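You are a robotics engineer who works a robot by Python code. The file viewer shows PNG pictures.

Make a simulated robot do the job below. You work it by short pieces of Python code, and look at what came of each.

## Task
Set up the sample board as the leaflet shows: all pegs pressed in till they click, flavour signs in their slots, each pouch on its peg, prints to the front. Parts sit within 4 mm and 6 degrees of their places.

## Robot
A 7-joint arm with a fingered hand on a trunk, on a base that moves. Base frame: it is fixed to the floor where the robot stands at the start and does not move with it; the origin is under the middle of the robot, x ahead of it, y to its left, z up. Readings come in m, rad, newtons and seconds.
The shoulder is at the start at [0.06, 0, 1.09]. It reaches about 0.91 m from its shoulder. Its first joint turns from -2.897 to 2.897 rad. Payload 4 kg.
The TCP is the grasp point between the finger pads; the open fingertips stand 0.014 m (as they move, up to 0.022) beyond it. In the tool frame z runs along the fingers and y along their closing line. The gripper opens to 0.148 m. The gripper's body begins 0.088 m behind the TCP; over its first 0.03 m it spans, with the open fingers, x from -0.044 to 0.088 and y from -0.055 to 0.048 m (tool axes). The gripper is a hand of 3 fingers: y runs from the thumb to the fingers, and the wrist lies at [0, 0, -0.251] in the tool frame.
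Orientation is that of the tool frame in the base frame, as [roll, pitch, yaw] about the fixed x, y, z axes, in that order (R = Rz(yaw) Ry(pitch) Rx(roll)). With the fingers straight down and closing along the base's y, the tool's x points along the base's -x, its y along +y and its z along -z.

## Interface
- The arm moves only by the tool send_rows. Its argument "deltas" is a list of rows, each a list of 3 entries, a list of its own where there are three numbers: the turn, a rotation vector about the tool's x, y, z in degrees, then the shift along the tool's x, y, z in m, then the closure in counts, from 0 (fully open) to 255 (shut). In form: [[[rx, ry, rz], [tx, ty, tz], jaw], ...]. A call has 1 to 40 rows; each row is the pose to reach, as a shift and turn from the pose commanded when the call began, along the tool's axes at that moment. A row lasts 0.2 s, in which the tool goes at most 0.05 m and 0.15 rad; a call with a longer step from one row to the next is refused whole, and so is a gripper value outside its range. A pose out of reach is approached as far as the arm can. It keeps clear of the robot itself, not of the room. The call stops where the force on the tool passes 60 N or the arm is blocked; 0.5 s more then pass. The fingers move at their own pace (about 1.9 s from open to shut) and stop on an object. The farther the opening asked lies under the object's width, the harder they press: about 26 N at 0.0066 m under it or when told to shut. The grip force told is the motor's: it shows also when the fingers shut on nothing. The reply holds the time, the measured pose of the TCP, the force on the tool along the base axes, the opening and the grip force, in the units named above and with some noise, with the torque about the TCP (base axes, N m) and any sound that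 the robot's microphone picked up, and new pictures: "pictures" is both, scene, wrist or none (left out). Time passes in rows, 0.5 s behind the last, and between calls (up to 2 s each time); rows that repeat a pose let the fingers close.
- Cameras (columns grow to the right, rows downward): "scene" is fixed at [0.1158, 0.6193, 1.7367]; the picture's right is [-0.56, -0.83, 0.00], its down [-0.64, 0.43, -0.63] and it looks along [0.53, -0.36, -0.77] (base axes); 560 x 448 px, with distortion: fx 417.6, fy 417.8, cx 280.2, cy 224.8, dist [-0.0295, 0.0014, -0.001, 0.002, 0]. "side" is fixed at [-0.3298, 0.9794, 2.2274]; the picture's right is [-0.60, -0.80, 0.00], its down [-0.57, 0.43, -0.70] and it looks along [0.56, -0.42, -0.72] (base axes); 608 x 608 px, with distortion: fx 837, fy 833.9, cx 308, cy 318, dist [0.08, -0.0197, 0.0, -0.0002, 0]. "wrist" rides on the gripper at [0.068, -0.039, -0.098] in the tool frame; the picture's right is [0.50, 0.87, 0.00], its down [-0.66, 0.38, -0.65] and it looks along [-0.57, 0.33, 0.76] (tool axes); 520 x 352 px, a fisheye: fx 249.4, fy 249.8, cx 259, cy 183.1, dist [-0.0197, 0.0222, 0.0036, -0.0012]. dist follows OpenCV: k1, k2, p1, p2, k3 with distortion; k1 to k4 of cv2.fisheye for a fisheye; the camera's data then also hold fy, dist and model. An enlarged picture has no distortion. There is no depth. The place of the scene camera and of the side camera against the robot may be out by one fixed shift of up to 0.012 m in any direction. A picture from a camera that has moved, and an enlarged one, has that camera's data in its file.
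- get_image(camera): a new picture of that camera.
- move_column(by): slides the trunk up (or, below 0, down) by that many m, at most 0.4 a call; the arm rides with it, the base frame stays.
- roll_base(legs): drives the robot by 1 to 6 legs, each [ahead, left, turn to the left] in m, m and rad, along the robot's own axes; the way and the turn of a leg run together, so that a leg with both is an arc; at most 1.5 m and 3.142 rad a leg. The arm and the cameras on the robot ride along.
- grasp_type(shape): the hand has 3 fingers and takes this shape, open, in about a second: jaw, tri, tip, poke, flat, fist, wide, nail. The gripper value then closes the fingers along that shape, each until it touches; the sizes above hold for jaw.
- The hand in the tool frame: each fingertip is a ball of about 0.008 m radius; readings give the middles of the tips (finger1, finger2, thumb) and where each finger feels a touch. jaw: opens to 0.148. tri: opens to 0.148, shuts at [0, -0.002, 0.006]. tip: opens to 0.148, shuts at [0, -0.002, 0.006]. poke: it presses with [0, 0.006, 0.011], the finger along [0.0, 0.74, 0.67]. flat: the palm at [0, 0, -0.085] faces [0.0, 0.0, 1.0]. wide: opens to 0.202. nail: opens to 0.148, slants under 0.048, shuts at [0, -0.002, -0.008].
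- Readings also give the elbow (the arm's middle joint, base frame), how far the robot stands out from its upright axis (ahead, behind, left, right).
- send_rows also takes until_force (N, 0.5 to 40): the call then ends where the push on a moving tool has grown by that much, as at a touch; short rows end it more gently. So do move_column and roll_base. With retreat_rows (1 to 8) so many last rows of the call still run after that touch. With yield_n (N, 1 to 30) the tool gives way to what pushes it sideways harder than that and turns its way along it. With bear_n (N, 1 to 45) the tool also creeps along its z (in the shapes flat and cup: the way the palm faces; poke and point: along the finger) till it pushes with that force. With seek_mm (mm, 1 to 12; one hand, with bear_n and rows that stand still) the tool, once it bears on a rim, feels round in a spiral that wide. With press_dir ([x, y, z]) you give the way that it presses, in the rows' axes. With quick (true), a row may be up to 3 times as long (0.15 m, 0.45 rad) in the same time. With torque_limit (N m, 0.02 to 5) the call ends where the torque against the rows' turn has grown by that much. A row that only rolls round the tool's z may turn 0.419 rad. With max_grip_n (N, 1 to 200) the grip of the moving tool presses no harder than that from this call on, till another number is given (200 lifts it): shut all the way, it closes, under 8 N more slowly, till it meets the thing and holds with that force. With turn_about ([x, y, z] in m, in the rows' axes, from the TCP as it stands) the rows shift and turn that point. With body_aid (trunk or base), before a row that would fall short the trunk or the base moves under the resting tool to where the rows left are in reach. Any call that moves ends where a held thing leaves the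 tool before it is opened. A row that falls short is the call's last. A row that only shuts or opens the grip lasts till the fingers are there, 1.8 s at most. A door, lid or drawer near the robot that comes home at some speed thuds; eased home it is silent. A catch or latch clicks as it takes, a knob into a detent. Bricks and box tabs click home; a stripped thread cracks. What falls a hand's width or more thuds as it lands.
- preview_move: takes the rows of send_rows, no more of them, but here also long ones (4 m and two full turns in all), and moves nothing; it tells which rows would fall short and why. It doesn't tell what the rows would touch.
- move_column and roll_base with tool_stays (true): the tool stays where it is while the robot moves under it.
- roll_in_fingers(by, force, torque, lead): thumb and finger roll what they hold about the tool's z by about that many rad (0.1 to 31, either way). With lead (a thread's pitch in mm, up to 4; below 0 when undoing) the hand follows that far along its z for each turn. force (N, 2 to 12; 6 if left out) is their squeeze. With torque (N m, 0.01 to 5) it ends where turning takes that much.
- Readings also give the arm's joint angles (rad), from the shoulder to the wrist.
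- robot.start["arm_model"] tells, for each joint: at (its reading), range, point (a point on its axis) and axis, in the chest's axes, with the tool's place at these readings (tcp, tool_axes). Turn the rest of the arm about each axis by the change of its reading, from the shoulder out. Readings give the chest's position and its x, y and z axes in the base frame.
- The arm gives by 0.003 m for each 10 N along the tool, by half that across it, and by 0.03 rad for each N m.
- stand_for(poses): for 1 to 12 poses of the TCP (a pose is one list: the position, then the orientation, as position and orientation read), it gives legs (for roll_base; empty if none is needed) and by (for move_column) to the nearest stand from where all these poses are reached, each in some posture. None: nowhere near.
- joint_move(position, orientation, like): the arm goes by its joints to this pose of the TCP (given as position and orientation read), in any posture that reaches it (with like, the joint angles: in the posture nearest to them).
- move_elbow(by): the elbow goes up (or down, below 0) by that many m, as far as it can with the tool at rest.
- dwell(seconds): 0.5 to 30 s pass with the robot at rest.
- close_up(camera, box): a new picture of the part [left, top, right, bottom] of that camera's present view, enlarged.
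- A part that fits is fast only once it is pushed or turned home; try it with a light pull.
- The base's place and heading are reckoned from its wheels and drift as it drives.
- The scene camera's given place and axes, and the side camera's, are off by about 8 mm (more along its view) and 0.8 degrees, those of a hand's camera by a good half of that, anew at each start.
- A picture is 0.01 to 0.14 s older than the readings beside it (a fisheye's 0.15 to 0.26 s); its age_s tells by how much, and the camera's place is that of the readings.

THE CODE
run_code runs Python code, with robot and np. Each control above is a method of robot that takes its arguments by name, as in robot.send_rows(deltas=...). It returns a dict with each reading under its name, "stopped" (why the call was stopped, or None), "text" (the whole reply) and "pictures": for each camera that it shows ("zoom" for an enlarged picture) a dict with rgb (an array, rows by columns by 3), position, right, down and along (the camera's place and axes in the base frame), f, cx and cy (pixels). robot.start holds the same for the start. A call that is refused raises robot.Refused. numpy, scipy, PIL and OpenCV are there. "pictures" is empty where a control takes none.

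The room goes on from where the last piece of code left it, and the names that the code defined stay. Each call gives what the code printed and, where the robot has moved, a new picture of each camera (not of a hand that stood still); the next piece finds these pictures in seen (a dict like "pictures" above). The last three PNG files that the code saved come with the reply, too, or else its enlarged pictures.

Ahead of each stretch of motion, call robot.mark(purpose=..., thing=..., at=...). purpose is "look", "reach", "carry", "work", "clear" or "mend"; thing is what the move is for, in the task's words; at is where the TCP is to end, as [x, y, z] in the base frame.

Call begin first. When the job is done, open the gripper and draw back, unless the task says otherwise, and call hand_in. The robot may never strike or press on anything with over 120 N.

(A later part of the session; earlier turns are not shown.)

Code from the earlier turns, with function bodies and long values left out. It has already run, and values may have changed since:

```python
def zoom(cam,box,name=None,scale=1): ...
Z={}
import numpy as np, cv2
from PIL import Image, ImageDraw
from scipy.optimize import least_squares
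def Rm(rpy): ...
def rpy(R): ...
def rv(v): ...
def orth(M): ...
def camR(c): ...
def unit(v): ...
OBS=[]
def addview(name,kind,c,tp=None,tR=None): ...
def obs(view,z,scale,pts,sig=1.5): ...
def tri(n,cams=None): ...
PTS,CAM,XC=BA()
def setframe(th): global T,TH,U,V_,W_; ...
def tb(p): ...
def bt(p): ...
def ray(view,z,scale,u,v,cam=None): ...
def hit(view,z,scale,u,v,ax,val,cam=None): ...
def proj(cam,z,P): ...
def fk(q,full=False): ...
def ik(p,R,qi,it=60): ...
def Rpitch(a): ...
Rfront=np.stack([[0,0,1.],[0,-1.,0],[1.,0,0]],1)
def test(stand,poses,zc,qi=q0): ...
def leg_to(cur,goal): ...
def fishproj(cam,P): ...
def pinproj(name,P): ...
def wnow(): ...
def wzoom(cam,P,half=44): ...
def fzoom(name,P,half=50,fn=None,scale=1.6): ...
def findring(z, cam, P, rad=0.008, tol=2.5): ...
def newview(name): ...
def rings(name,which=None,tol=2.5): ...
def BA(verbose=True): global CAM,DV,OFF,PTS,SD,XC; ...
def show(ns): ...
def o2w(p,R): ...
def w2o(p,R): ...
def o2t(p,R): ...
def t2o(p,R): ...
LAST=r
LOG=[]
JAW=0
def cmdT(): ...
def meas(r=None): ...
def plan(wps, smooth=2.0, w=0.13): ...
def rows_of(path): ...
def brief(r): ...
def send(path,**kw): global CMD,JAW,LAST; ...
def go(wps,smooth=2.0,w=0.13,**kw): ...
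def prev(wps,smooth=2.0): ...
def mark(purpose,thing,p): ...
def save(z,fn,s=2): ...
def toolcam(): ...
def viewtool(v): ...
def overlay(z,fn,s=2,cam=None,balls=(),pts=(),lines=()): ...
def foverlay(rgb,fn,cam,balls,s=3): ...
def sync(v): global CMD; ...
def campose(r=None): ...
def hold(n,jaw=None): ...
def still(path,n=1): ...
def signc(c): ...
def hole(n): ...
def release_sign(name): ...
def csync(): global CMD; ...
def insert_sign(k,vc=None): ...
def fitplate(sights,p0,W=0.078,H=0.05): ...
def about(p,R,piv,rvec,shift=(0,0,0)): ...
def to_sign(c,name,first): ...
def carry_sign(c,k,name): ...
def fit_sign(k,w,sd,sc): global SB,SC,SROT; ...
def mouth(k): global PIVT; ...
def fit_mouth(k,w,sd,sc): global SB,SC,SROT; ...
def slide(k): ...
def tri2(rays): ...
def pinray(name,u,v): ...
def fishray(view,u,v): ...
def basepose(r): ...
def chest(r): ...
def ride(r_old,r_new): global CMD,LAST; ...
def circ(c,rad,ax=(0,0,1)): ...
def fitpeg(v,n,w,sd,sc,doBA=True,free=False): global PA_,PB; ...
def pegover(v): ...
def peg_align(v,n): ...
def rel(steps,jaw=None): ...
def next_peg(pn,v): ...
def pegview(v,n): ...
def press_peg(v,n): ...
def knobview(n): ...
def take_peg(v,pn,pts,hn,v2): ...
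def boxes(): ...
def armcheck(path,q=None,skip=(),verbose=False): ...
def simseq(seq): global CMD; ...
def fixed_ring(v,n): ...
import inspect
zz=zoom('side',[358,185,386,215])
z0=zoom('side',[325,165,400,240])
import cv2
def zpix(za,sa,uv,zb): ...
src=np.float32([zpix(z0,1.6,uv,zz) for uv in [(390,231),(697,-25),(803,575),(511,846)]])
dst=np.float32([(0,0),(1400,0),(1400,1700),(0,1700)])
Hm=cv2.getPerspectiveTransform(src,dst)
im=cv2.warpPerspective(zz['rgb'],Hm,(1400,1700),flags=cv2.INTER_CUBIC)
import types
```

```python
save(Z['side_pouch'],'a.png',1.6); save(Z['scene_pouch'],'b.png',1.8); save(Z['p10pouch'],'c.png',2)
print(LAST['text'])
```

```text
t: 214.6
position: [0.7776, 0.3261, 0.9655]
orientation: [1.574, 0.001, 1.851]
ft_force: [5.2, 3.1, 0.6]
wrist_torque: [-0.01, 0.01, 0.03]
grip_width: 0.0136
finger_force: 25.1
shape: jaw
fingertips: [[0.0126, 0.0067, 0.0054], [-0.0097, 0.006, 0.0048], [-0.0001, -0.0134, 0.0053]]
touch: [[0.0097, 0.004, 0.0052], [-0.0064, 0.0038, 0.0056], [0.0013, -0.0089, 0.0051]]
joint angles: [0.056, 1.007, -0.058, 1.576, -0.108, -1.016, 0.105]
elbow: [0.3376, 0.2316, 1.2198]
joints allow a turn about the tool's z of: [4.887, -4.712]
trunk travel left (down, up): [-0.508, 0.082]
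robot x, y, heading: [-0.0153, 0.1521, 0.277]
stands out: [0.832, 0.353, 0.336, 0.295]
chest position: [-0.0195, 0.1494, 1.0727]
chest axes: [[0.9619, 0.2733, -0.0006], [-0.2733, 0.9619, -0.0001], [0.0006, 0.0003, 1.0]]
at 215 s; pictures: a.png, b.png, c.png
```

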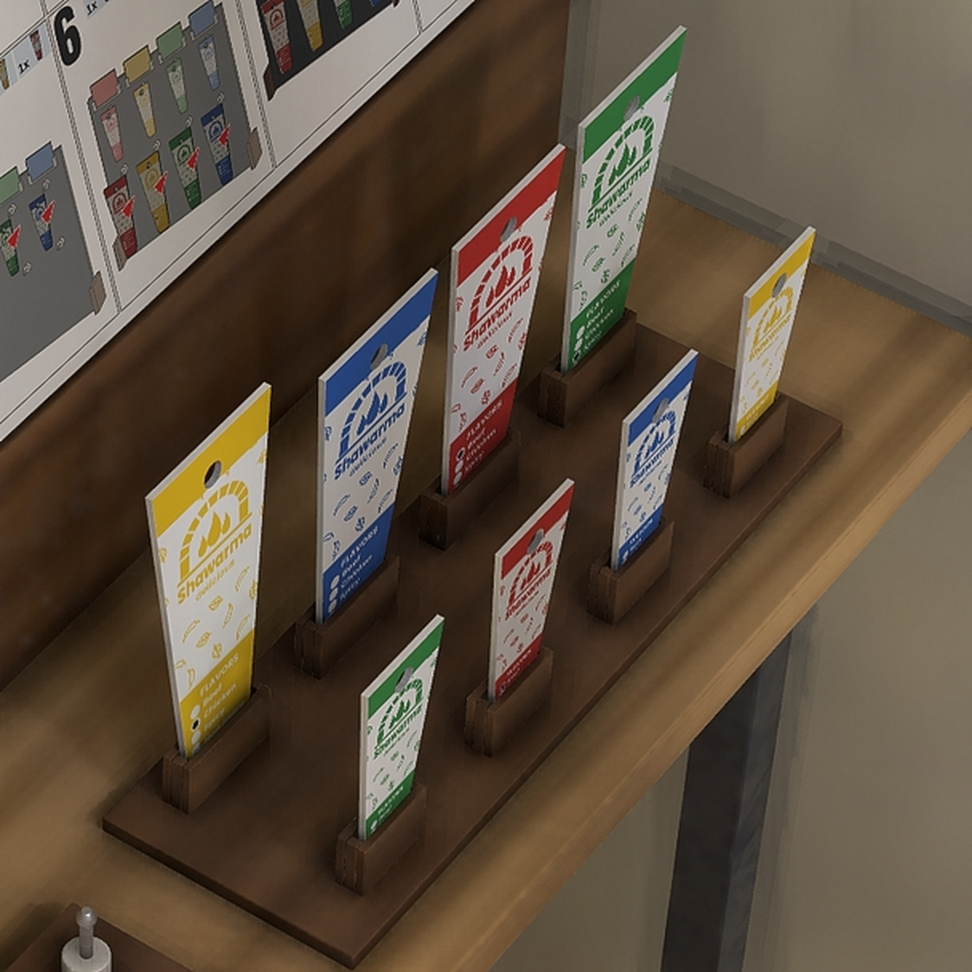

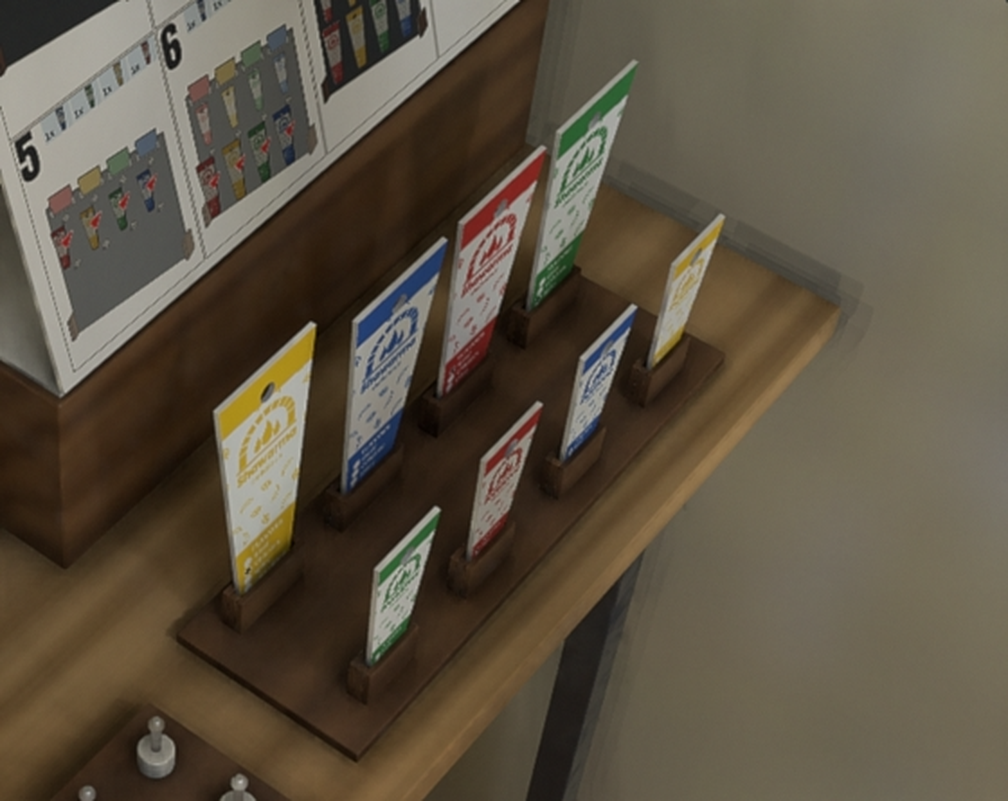

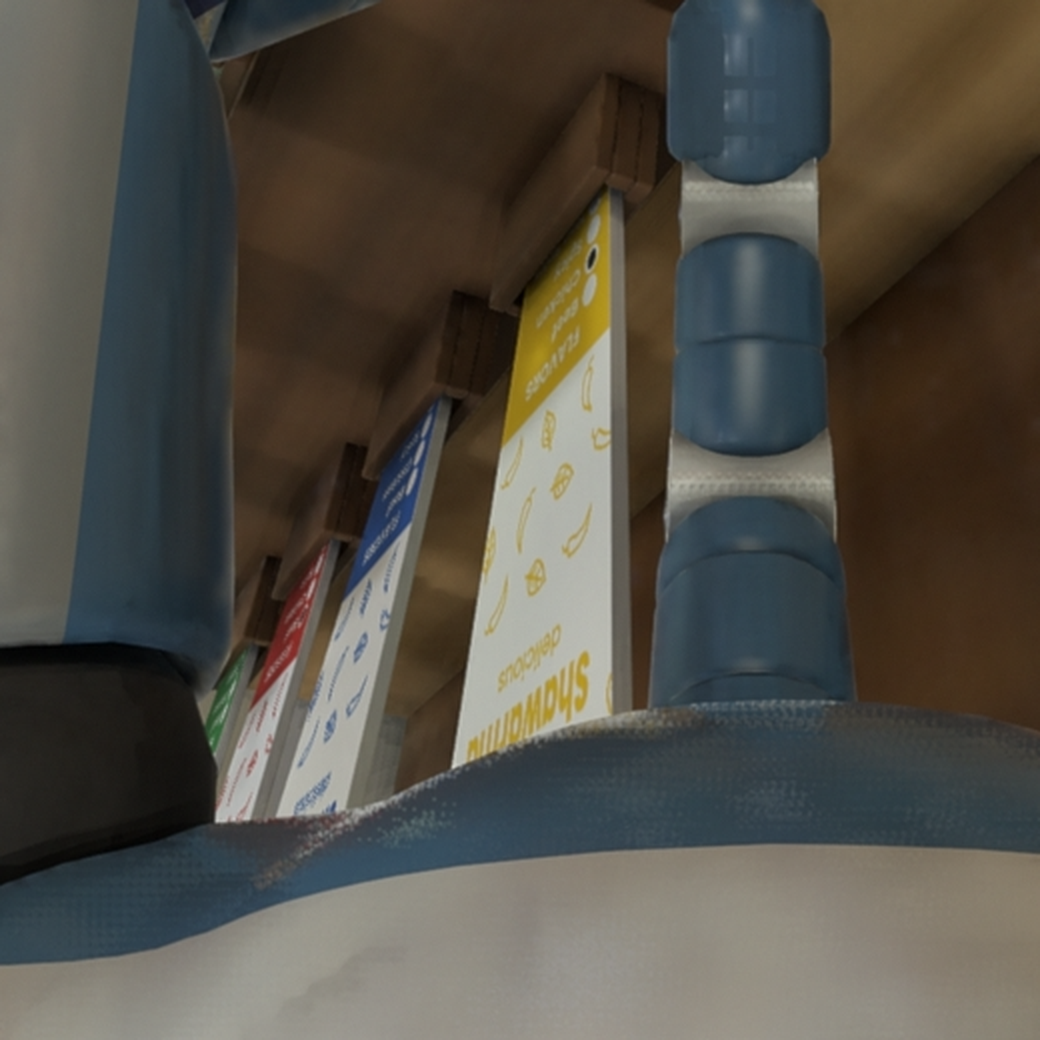

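```python
zs,zc=Z['side_pouch'],Z['scene_pouch']
for n,a,b in [('plateFL',(353,957),(357,752)),('plateBL',(103,822),(177,633)),('plateFR',(842,422),(724,355)),('SgHbot',(355,893),(365,703)),('SgHtop',(357,857),(366,678))]:
    print(n,tri2([ray('side',zs,1.6,*a),ray('scene',zc,1.8,*b)]), hit('side',zs,1.6,*a,2,0.787))
for n,uv in [('SgH top FL',(357,857)),('SgH top FR',(427,790)),('Sg left edge at holder',(366,838)),('Sg right edge at holder',(412,788))]:
    print(n,hit('side',zs,1.6,*uv,0,0.590),hit('side',zs,1.6,*uv,0,0.5955))
def Rroll(deg): return rv([np.radians(deg),0,0])@Rfront
def pouch_grasp(n,down,tap=None):
    a,b=tb(PTS[n+'L']),tb(PTS[n+'R']); top=(a+b)/2; W=a[1]-b[1]; tap=np.radians(tap or (6.0 if n[0]=='S' else 5.4))
    w=W-2*down*np.tan(tap); 
    # tool rolled so that its x is parallel to the right edge (which leans to the right going up)
    R=Rroll(np.degrees(tap)); C=top+[0,0,-down]
    eR=C+[0,-w/2,0]; y=R[:,1]
    # thumb line through the axis along -y; axis at height of C
    from scipy.optimize import fsolve
    def f(x):
        A=C+[0,x[0],0]; r=x[1]
        d1=(A+y*r/2-eR)@y-0.008
        nL=np.array([0,np.cos(tap),-np.sin(tap)]); d2=(A-y*r-(C+[0,w/2,0]))@nL-0.008
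        return [d1,d2]
    x=fsolve(f,[-.01,.04]); return C+[-0.006,x[0],0],R,x[1]
G,R,r_=pouch_grasp('Sg',0.040); print(G,R,r_)
for d in ([.866,.5,0],[-.866,.5,0],[0,-1,0]): print(G+R@(np.array(d)*r_+[0,0,.006]))
p,Rc=cmdT()
wps=[(p+[-0.010,0,0],None,None,0.008),(p+[-0.055,0,0],None,208,0.022),(np.array([0.56,0.09,0.93]),None,None,0.044),(G+[-0.06,0,0.005],R,140,0.04),(G+[-0.03,0,0],None,None,0.012)]
prev(wps); q=armcheck(plan(wps),skip=('table',))
```

```text
plateFL [0.5861 0.0131 0.7765] [0.5815 0.0203 0.787 ]
plateBL [0.7045 0.009  0.7675] [0.6942 0.0225 0.787 ]
plateFR [ 0.5847 -0.335   0.7796] [ 0.5816 -0.3289  0.787 ]
SgHbot [ 0.5975 -0.0059  0.7873] [ 0.5983 -0.0054  0.787 ]
SgHtop [ 0.6005 -0.0098  0.802 ] [ 0.6077 -0.0203  0.787 ]
SgH top FL [0.59   0.008  0.8259] [ 0.5955 -0.0008  0.8138]
SgH top FR [ 0.59   -0.0379  0.8209] [ 0.5955 -0.0471  0.8088]
Sg left edge at holder [0.59   0.0026 0.8315] [ 0.5955 -0.0062  0.8194]
Sg right edge at holder [ 0.59   -0.0271  0.8318] [ 0.5955 -0.0362  0.8198]
[ 0.5912 -0.0347  0.8603] [[ 0.      0.      1.    ]
 [-0.1045 -0.9945  0.    ]
 [ 0.9945 -0.1045  0.    ]] 0.03766570099518289
[ 0.5972 -0.0568  0.8908]
[ 0.5972 -0.05    0.8259]
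[0.5972 0.0028 0.8642]
every row is in reach
fingertips at the last pose, as now bent (base frame): [[0.551, 0.117, 0.871], [0.55, 0.12, 0.848], [0.545, 0.138, 0.861]]
ik err 0.0002 q end [ 0.75  1.13  0.06  2.22 -0.73 -1.69  1.49] closest [('leaflet', np.float64(0.02)), ('Sg', np.float64(0.02)), ('Ly', np.float64(0.027)), ('Sr', np.float64(0.036))]
at 215 s; pictures: scene, wrist, side
```

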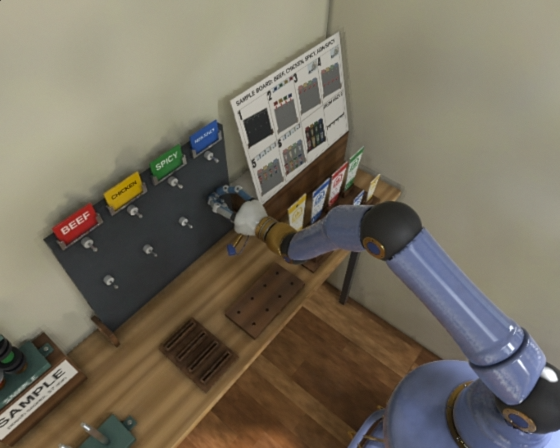

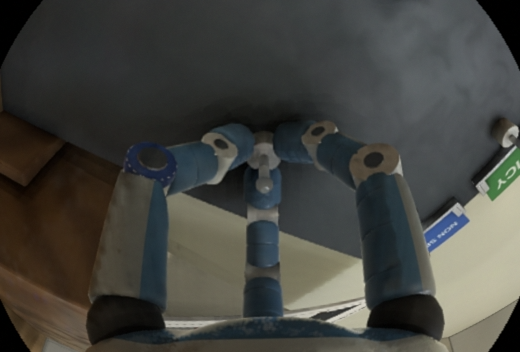

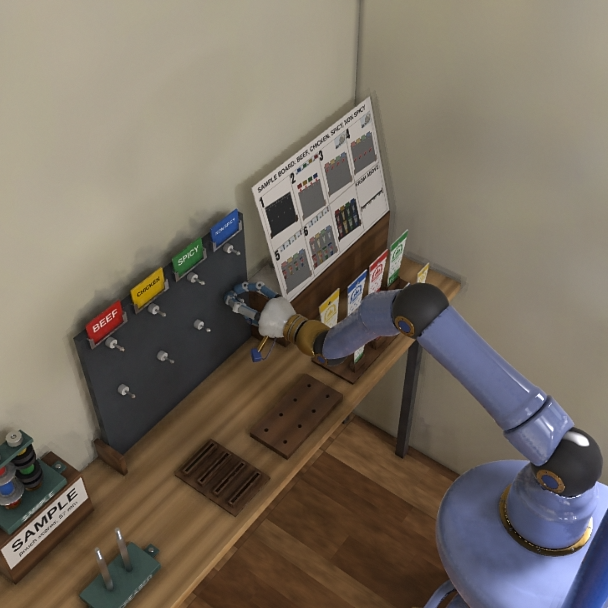

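```python
Rtri=Rroll(-30)
def cnt(opening): return 255*(1-(opening-0.0005)/0.148)
def topc(n): return (tb(PTS[n+'L'])+tb(PTS[n+'R']))/2
G=topc('Sg')+[-0.005,0,-0.0243]
p,Rc=cmdT()
wps=[(p+[-0.010,0,0],None,219,0.008),(p+[-0.055,0,0],None,208,0.022),(np.array([0.57,0.095,0.92]),Rroll(-50),180,0.044),(G+[-0.055,0.01,0.003],Rtri,cnt(0.060),0.035),(G+[-0.036,0,0],None,None,0.015),(G+[-0.030,0,0],None,None,0.005)]
J0=JAW; JAW=219; path=still(plan(wps,2)); JAW=J0
t=robot.preview_move(deltas=rows_of(path))['text']; print(t); armcheck(path,skip=('table',))
if 'every row is in reach' in t:
    mark('clear','peg',p+[-0.045,0,0]); send(hold(1,219))
    mark('reach','small green pouch',G); r=send(path)
    cam=newview('u0')
    Z['u0']=zoom('wrist',[160,50,380,270]); overlay(Z['u0'],'a.png',2,cam,pts=[PTS[n] for n in PTS if n[0] in 'SL'])
    knobview('hb3')
```

```text
every row is in reach
fingertips at the last pose, as now bent (base frame): [[0.547, 0.134, 0.89], [0.55, 0.124, 0.869], [0.543, 0.145, 0.868]]
ik err 0.0001 q end [ 0.58  1.08 -0.07  2.27 -0.63 -1.77  0.98] closest [('Sg', np.float64(0.019)), ('leaflet', np.float64(0.02)), ('Ly', np.float64(0.028)), ('Sr', np.float64(0.04))]
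t 216.3 stop None | tcp [0.8416 0.0979 0.9658] err mm [1.4 1.2 1.2] rot mrad [-1.3 -5.6 -8.4] | F [ 0.1 -0.3 -0.3] w 0.0213 gf 0.0
    mean force: [-0.68, 0.03, -1.22]
    fingertips: [[0.0163, 0.0075, 0.0048], [-0.0134, 0.0067, 0.0047], [0.0008, -0.0174, 0.0056]]
    joint angles: [0.056, 1.009, -0.058, 1.573, -0.106, -1.014, 0.105]
    joints allow a turn about the tool's z of: [4.887, -4.712]
    trunk travel left (down, up): [-0.508, 0.082]
t 220.0 stop None | tcp [ 0.5619 -0.0236  0.8739] err mm [-0.3  2.  -2.1] rot mrad [-0.2 -4.9 -5.7] | F [-0.6 -0.  -1.2] w 0.0586 gf 0.0
    fingertips: [[0.0336, 0.0191, 0.006], [-0.0333, 0.0197, 0.0062], [0.0005, -0.0381, 0.0059]]
    joint angles: [0.623, 1.094, -0.019, 2.265, -0.644, -1.761, 0.93]
    joints allow a turn about the tool's z of: [3.491, -4.538]
    trunk travel left (down, up): [-0.508, 0.082]
at 220 s; pictures: scene, wrist, side, a.png, b.png, c.png
```

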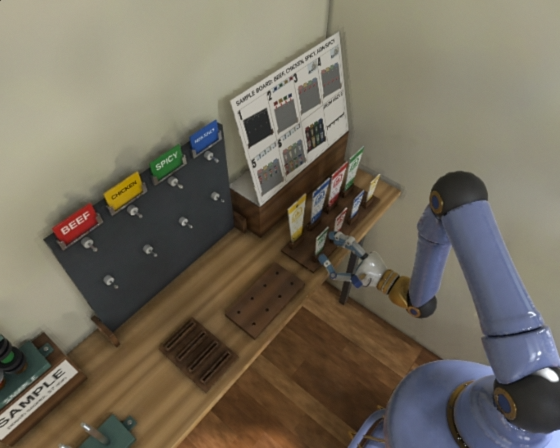

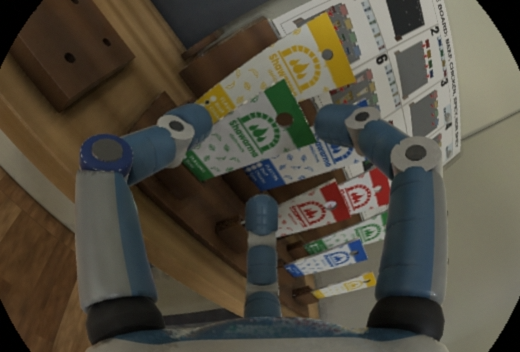

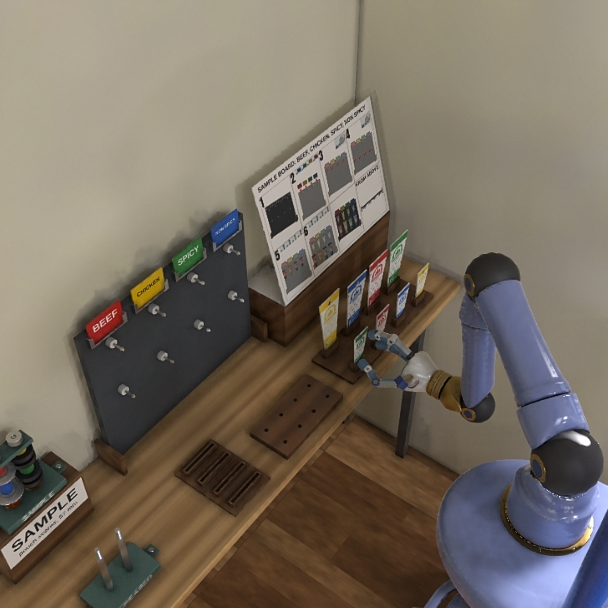

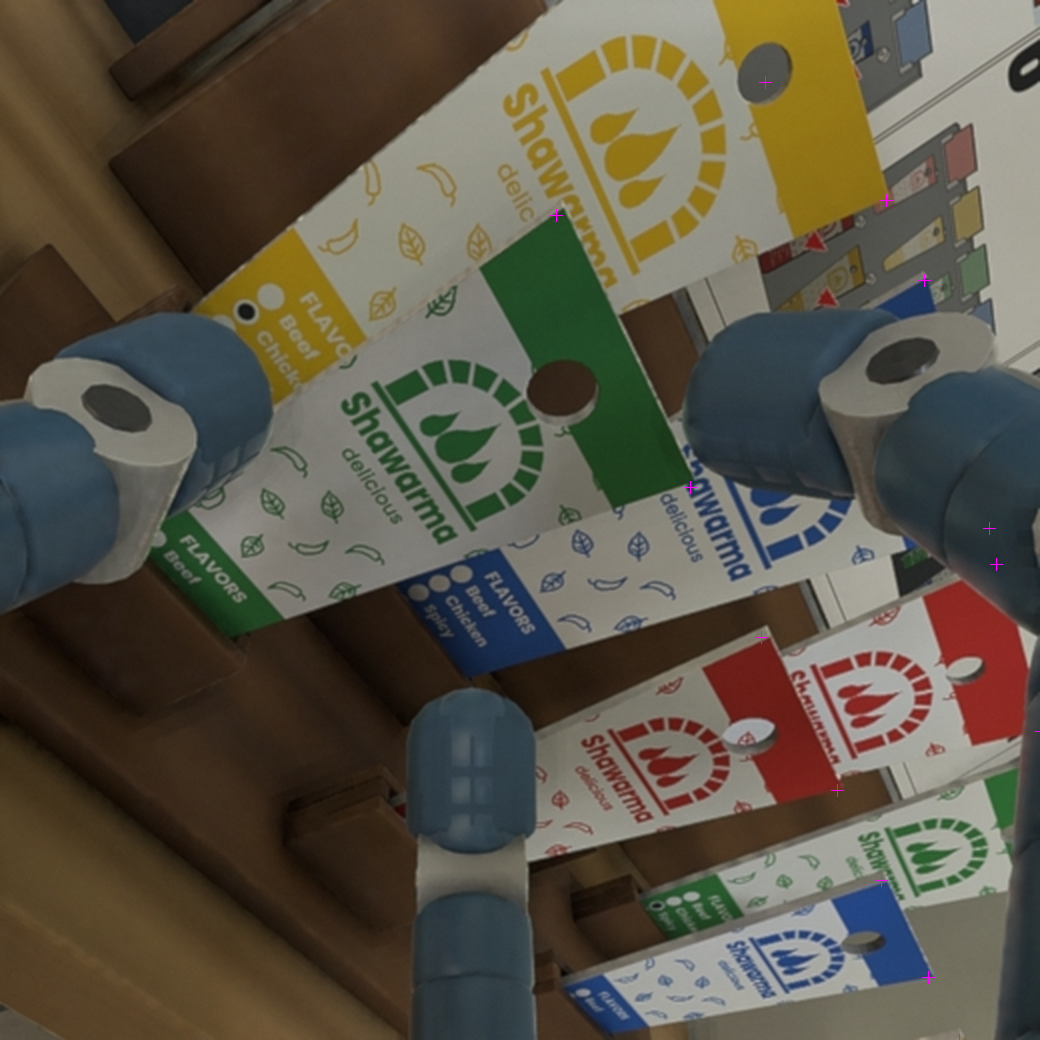

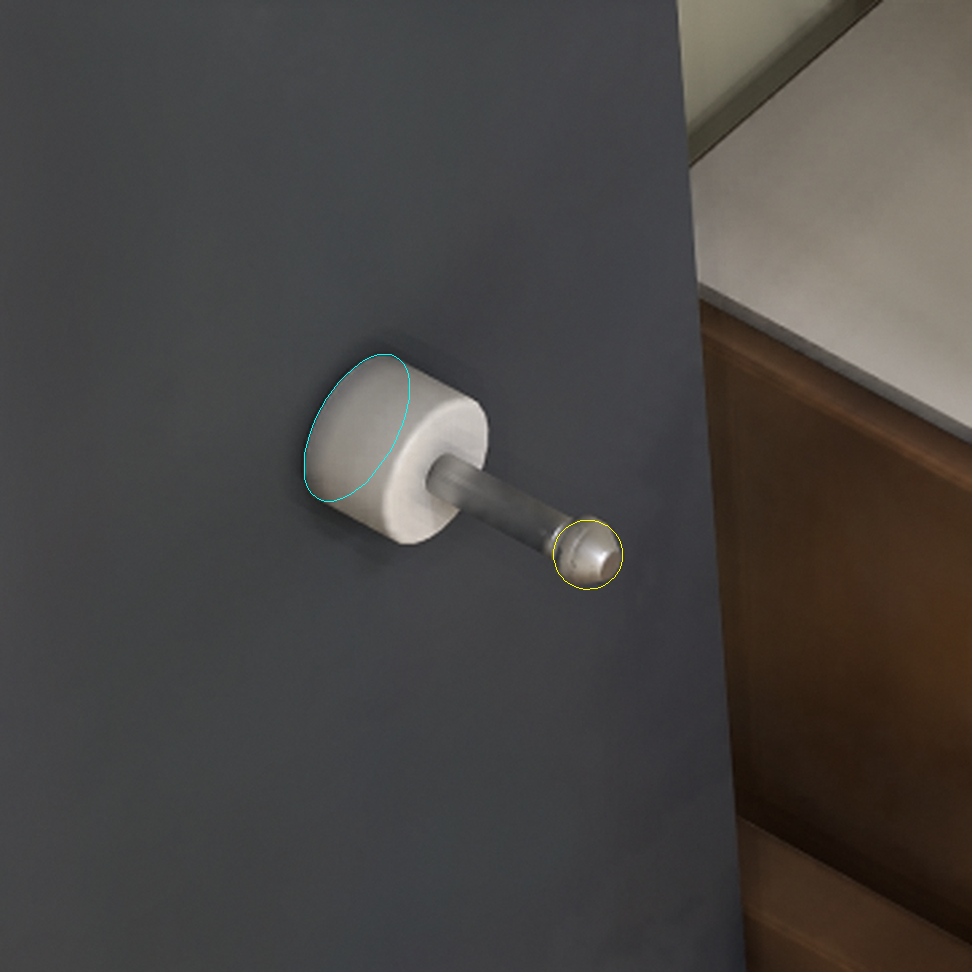

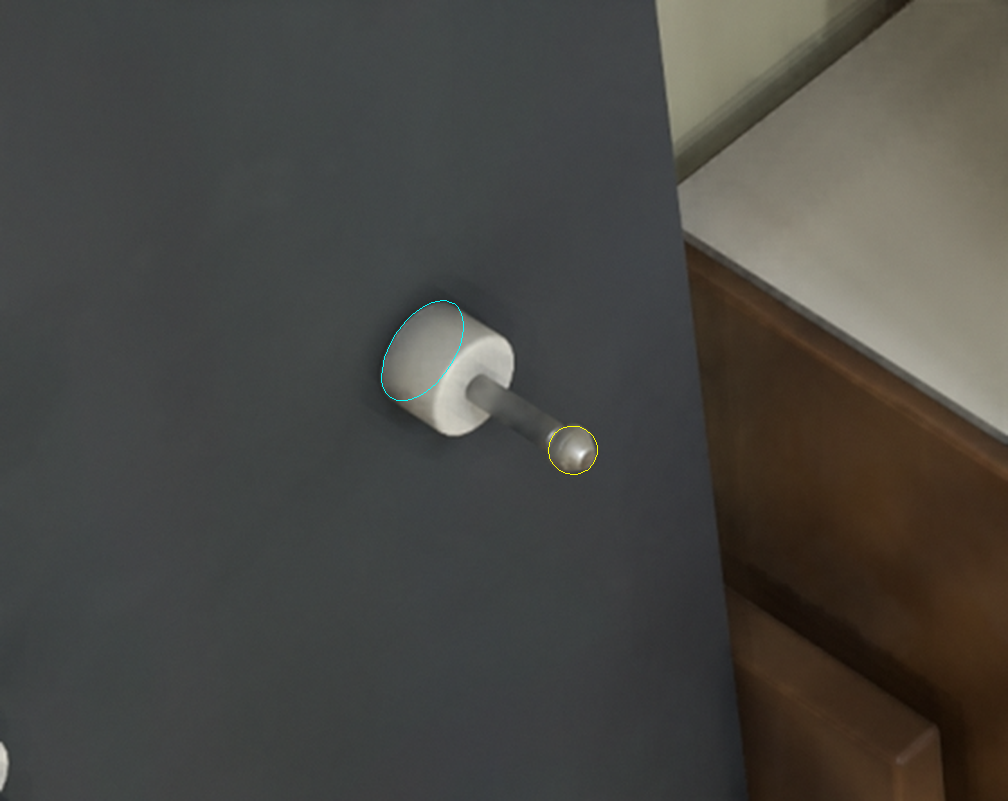

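```python
Z['u0a']=zoom('wrist',[180,70,320,210]); save(Z['u0a'],'a.png',2)
c=bt(topc('Sg')+[0,0,-0.045])
Z['u0side']=fzoom('side',c,28,'b.png'); Z['u0scene']=fzoom('scene',c,25,'c.png',1.8)
```

```text
at 220 s; pictures: a.png, b.png, c.png
```

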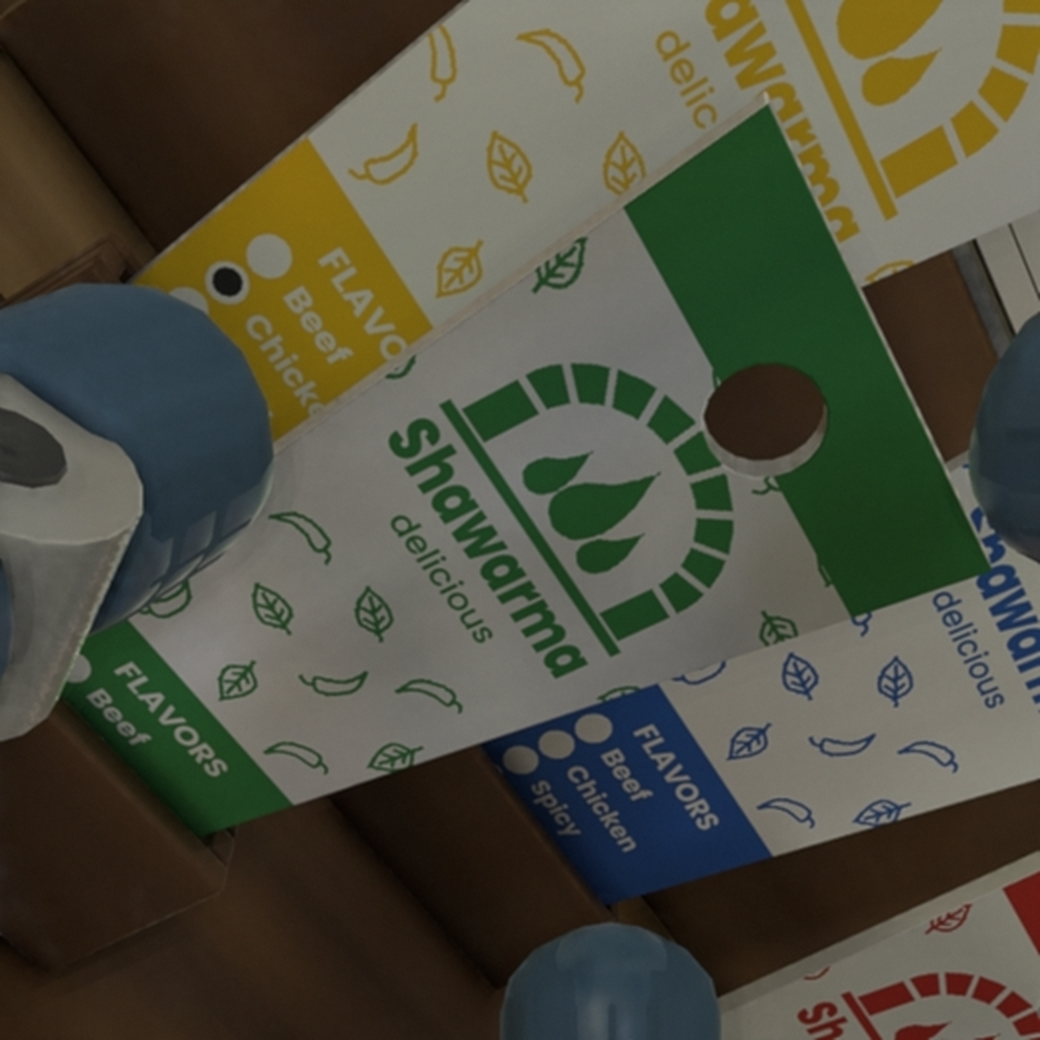

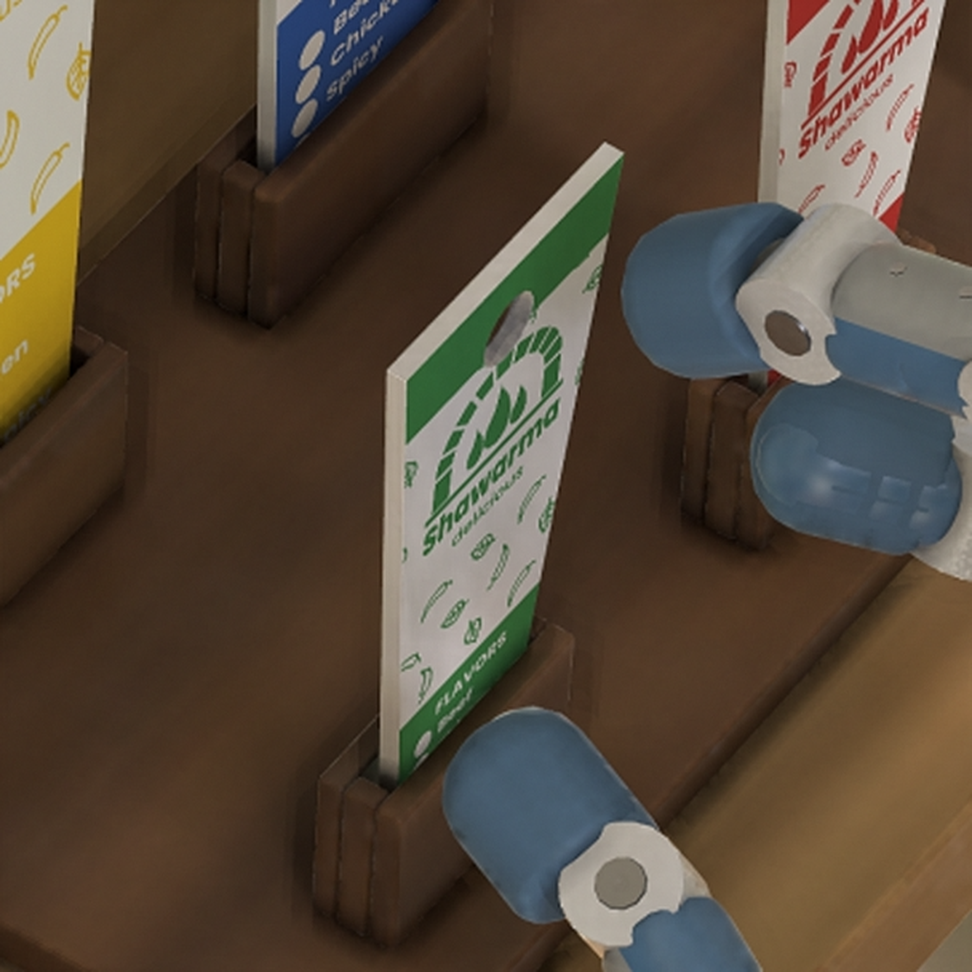

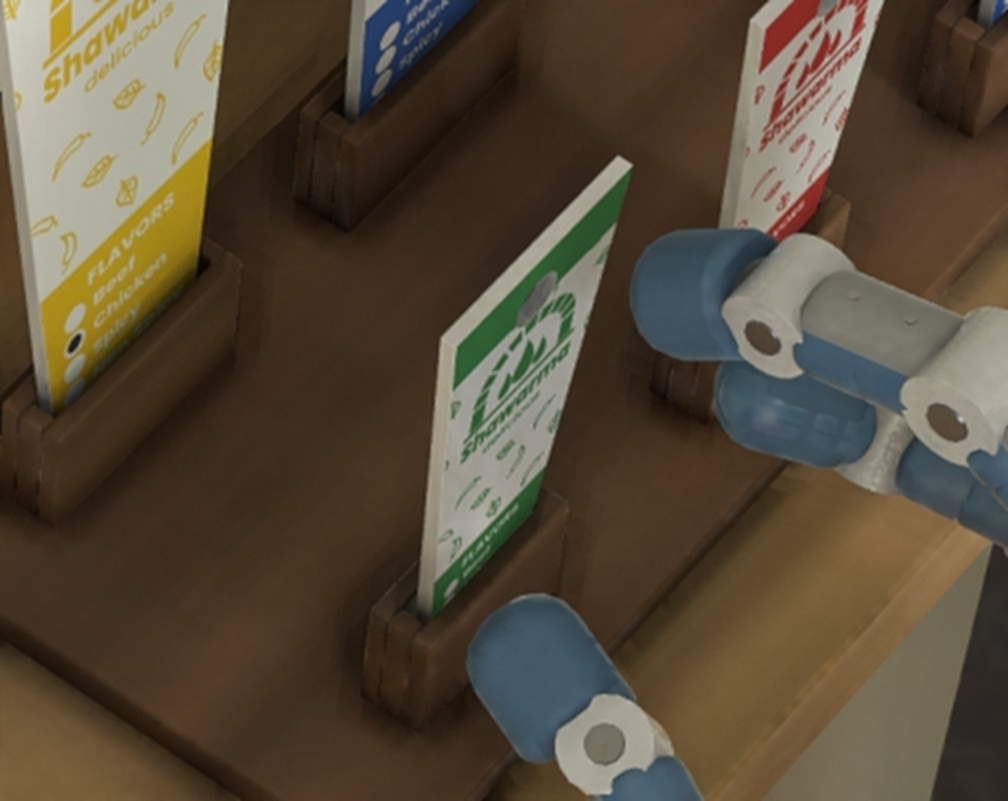

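```python
obs('u0',Z['u0a'],2,{'Sg_TL':(769,102),'Sg_TR':(990,567),'Sg_aL':(624,207),'Sg_aR':(851,617),'Sg_bR':(293,805),'Sg_h':(767,420)},2)
obs('u0',Z['u0a'],2,{'Sg_bL':(127,620)},4)
obs('side',Z['u0side'],1.6,{'Sg_TL':(406,381),'Sg_TR':(624,154),'Sg_aL':(406,444),'Sg_aR':(610,232),'Sg_bL':(400,733),'Sg_bR':(537,583),'Sg_h':(510,329)},2)
obs('scene',Z['u0scene'],1.8,{'Sg_TL':(456,346),'Sg_TR':(632,165),'Sg_aL':(453,391),'Sg_aR':(617,220),'Sg_bL':(434,585),'Sg_bR':(545,467),'Sg_h':(537,297)},2)
obs('u0',Z['u0'],2,{'LyR':(887,199),'SrR':(838,789),'SbL':(884,876),'SbR':(929,976),'SrL':(766,630),'LbL':(926,279)},4)
BA()
for n in PTS:
    if n.startswith('Sg'): print(n,tb(PTS[n]),SD[n]*1000)
print(viewtool('u0'),cmdT())
```

```text
rms 0.61 TH 16.411
mount [-0.0047  0.0008 -0.0032  0.0016 -0.0015 -0.0028] +- [0.0005 0.0003 0.0004 0.0008 0.0008 0.0007]
off {1: array([0.0006, 0.0031, 0.0057]), 2: array([0.001 , 0.0041, 0.007 ])}
  q7 [ 0.8706 -0.3973  0.4466  1.3169  0.2969 -0.406 ]
  p9 [ 0.0492 -1.6129  0.5808 -0.0961 -0.005  -0.0399]
  q8 [ 0.2821 -0.5241  1.358   0.9893  0.1308 -1.0084]
  p10 [ 0.458  -0.1747  0.2093 -0.0981  0.0371 -0.1162]
  q9 [ 0.6263  0.784   0.0953  0.0122 -0.0384 -0.2316]
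  u0 [-2.2664 -0.2825 -0.2978  1.2599  0.5566  1.9801]
  out u0 Sg_bL [-9.9594 -0.7468]
SgL [ 0.5974 -0.0016  0.9004] [1.278  1.2634 0.7972]
SgR [ 0.5967 -0.0499  0.9006] [1.2584 1.2604 0.7844]
Sg_TL [ 0.5946 -0.0008  0.9013] [1.2575 1.2322 0.6235]
Sg_TR [ 0.5947 -0.049   0.9012] [1.2448 1.2422 0.6255]
Sg_aL [ 0.5952 -0.0024  0.8875] [1.2633 1.2342 0.6461]
Sg_aR [ 0.5952 -0.0479  0.8874] [1.2558 1.2471 0.6509]
Sg_bR [ 0.5979 -0.0413  0.8247] [1.335  1.28   0.9057]
Sg_h [ 0.595  -0.0251  0.8894] [1.2606 1.2391 0.643 ]
Sg_bL [ 0.5996 -0.0125  0.8204] [1.3651 1.2995 1.0108]
(array([ 0.56  , -0.0237,  0.8742]), array([[-0.0026, -0.002 ,  1.    ],
       [ 0.5009, -0.8655, -0.0004],
       [ 0.8655,  0.5009,  0.0032]])) (array([ 0.562 , -0.0259,  0.876 ]), array([[ 0.   , -0.   ,  1.   ],
       [ 0.5  , -0.866, -0.   ],
       [ 0.866,  0.5  ,  0.   ]]))
at 220 s; pictures: none, as the robot has not moved
```

```python
OBS[:]=[o for o in OBS if not(o[0]=='u0' and o[1]=='Sg_bL')]; BA(False)
for n in ['Sg_TL','Sg_TR','Sg_aL','Sg_aR','Sg_bL','Sg_bR','Sg_h']: print(n,tb(PTS[n]))
zt=tb(PTS['Sg_TL'])[2]; print('thick',hit('side',Z['u0side'],1.6,387,369,2,zt)-hit('side',Z['u0side'],1.6,406,381,2,zt),hit('side',Z['u0side'],1.6,606,142,2,zt)-hit('side',Z['u0side'],1.6,624,154,2,zt))
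# pouch frame: origin top middle of front face, x into the board, y left, z up
PM={'S':dict(TL=[0,.0241,0],TR=[0,-.0241,0],aL=[0,.0227,-.0138],aR=[0,-.0227,-.0138],bL=[0,.0164,-.0766],bR=[0,-.0164,-.0766],h=[0,0,-.0119])}
HR={'S':0.005}
def knob(n): return hole(n)+[-0.0334,0,0]
def fitpouch(v,s,w,sd,sc,known={},p0=None,zw=None,show=True):
    # w/sd/sc: feature pixels in Z[v], Z[v+'side'], Z[v+'scene']; known: name->(table point,(z,scale,u,v)) in the wrist view
    global PP,PR
    M=PM[s]; zw=zw or Z[v]
    c0=CAM0.setdefault(v,CAM[v]); tp=bt(viewtool(v)[0])
    def cam(x): Q=rv(x[9:12]); return (tp+Q@(c0[0]-tp)+x[6:9],Q@c0[1])
    def f(x):
        out=[]; cw=cam(x); Rp=rv(x[3:6])
        for c,z,sc_,d,wt in ((cw,zw,2,w,1.5),(CAM['side'],Z.get(v+'side'),1.6,sd,1),(CAM['scene'],Z.get(v+'scene'),1.8,sc,.8)):
            for k,uv in d.items():
                o,dd=ray(None,z,sc_,*uv,cam=c); q=x[:3]+Rp@M[k]-tb(o); dd=tb(dd); out+=list((q-dd*(q@dd))*1000*wt/0.2)
        for k,(P,a) in known.items():
            o,dd=ray(None,*a,cam=cw); q=P-tb(o); dd=tb(dd); out+=list((q-dd*(q@dd))*1000/0.35)
        return out+list(x[6:9]/0.0015)+list(x[9:12]/0.002)
    if p0 is None: p,R=viewtool(v); p0=p+[0.005,0,0.03]
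    r=least_squares(f,np.r_[p0,np.zeros(9)],x_scale=1e-3); x=r.x
    names=['w'+k for k in w]+['sd'+k for k in sd]+['sc'+k for k in sc]+list(known)
    print('res',dict(zip(names,np.round(np.linalg.norm(r.fun[:-6].reshape(-1,3),axis=1),1).tolist())))
    sdv=np.sqrt(np.diag(np.linalg.inv(r.jac.T@r.jac)))
    CAM[v]=cam(x); PP=x[:3]; PR=rv(x[3:6]); p,R=viewtool(v)
    print('top',PP,'+-',np.round(sdv[:3]*1000,2),'roll,pitch,yaw deg',np.round(np.degrees(x[3:6]),2),'cam shift',np.round(x[6:]*1000,1))
    print('hole middle in tool',np.round(R.T@(phole(s)-p)*1000,1),'normal in tool deg',np.round(np.degrees(R.T@PR[:,0])[:2],2))
    if show:
        L=[[bt(PP+PR@M[k]) for k in ('bL','TL','TR','bR','bL')],circ(PP+PR@M['h'],HR[s],PR[:,0])]
        overlay(zw,'a.png',2,CAM[v],lines=L)
CAM0={}
def phole(s): return PP+PR@(np.array(PM[s]['h'])+[0.0015,0,0])
fitpouch('u0','S',dict(TL=(769,102),TR=(990,567),aL=(624,207),aR=(851,617),bR=(293,805),h=(767,420)),dict(TL=(406,381),TR=(624,154),aL=(406,444),aR=(610,232),bL=(400,733),bR=(537,583),h=(510,329)),dict(TL=(456,346),TR=(632,165),aL=(453,391),aR=(617,220),bL=(434,585),bR=(545,467),h=(537,297)),known={'LyR':(tb(PTS['LyR']),(Z['u0'],2,887,199))},zw=Z['u0a'])
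```

```text
Sg_TL [ 0.5946 -0.0008  0.9013]
Sg_TR [ 0.5947 -0.0489  0.9012]
Sg_aL [ 0.5952 -0.0025  0.8875]
Sg_aR [ 0.5951 -0.0477  0.8875]
Sg_bL [ 0.5979 -0.0097  0.824 ]
Sg_bR [ 0.5977 -0.041   0.8251]
Sg_h [ 0.595  -0.025   0.8895]
thick [ 0.003  -0.0003  0.    ] [ 0.003  -0.0004  0.    ]
res {'wTL': 1.4, 'wTR': 1.5, 'waL': 0.5, 'waR': 0.8, 'wbR': 0.4, 'wh': 0.6, 'sdTL': 1.3, 'sdTR': 1.0, 'sdaL': 0.8, 'sdaR': 1.2, 'sdbL': 2.2, 'sdbR': 2.4, 'sdh': 1.2, 'scTL': 0.7, 'scTR': 0.7, 'scaL': 0.7, 'scaR': 0.9, 'scbL': 1.5, 'scbR': 1.4, 'sch': 1.2, 'LyR': 1.3}
top [ 0.5947 -0.0253  0.901 ] +- [0.17 0.25 0.33] roll,pitch,yaw deg [-0.01 -2.33  0.05] cam shift [-0.9 -0.2 -0.2 -0.2 -0.2  1.5]
hole middle in tool [12.3  8.8 36.9] normal in tool deg [1.85 1.03]
at 220 s; pictures: a.png
```

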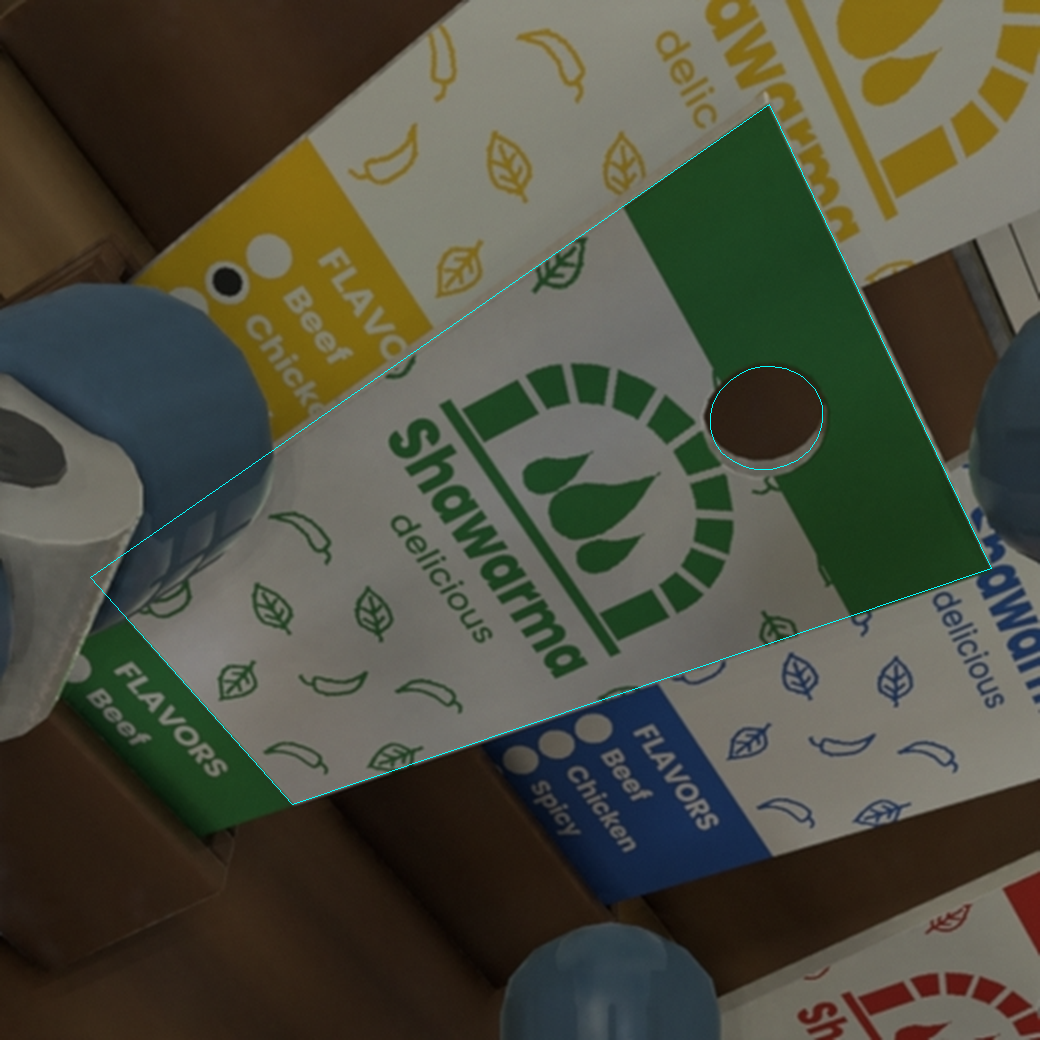

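```python
HR['S']=0.0055
def grip_small(v,name):
    sync(v)
    G=PP+PR@[0.0015-0.0058,0,-0.0243]; R=PR@Rtri; n=PR[:,0]
    print('from',np.round((cmdT()[0]-G)*1000,1))
    mark('reach',name,G)
    r=send(plan([(G-n*0.018,R,None,0.008),(G-n*0.003,None,None,0.008),(G,None,None,0.003)],1))
    if np.abs(r['ft_force']).max()>3: print('force'); return r
    r=send(hold(2,255),max_grip_n=10)
    return r
r=grip_small('u0','small green pouch')
newview('u0g'); Z['u0g']=zoom('wrist',[180,70,350,240]); save(Z['u0g'],'a.png',2)
c=bt(PP+[0,0,-0.035]); Z['u0gside']=fzoom('side',c,28,'b.png'); Z['u0gscene']=fzoom('scene',c,25,'c.png',1.8)
```

```text
sync [-2.1  1.9 -2.1] [-2.1 -3.7  0.4]
from [-31.6   1.4  -2.6]
t 221.7 stop None | tcp [ 0.5932 -0.0257  0.8767] err mm [ 1.8 -0.4  0.2] rot mrad [ 1.6 -3.7 -5. ] | F [ 0.5 -0.2 -0.2] w 0.0586 gf 0.1
    fingertips: [[0.0336, 0.0191, 0.006], [-0.0333, 0.0197, 0.0062], [0.0005, -0.0381, 0.0059]]
    joint angles: [0.611, 1.108, 0.023, 2.171, -0.609, -1.719, 0.953]
    joints allow a turn about the tool's z of: [3.316, -5.585]
    trunk travel left (down, up): [-0.508, 0.082]
t 222.8 stop None | tcp [ 0.5923 -0.0254  0.877 ] err mm [ 0.8 -0.1  0.5] rot mrad [ 1.7 -4.7 -5.7] | F [1.  0.1 1.6] w 0.0437 gf 10.1
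    mean force: [-0.1, -0.13, 0.12]
    fingertips: [[0.0251, 0.0138, 0.0045], [-0.0258, 0.015, 0.0056], [0.0, -0.0298, 0.0064]]
    touch: [[0.021, 0.0125, 0.0052], [-0.0214, 0.011, 0.0051], [-0.0016, -0.0248, 0.0065]]
    joint angles: [0.611, 1.11, 0.023, 2.173, -0.607, -1.719, 0.953]
    joints allow a turn about the tool's z of: [3.316, -5.585]
    trunk travel left (down, up): [-0.508, 0.082]
at 223 s; pictures: scene, wrist, side, a.png, b.png, c.png
```

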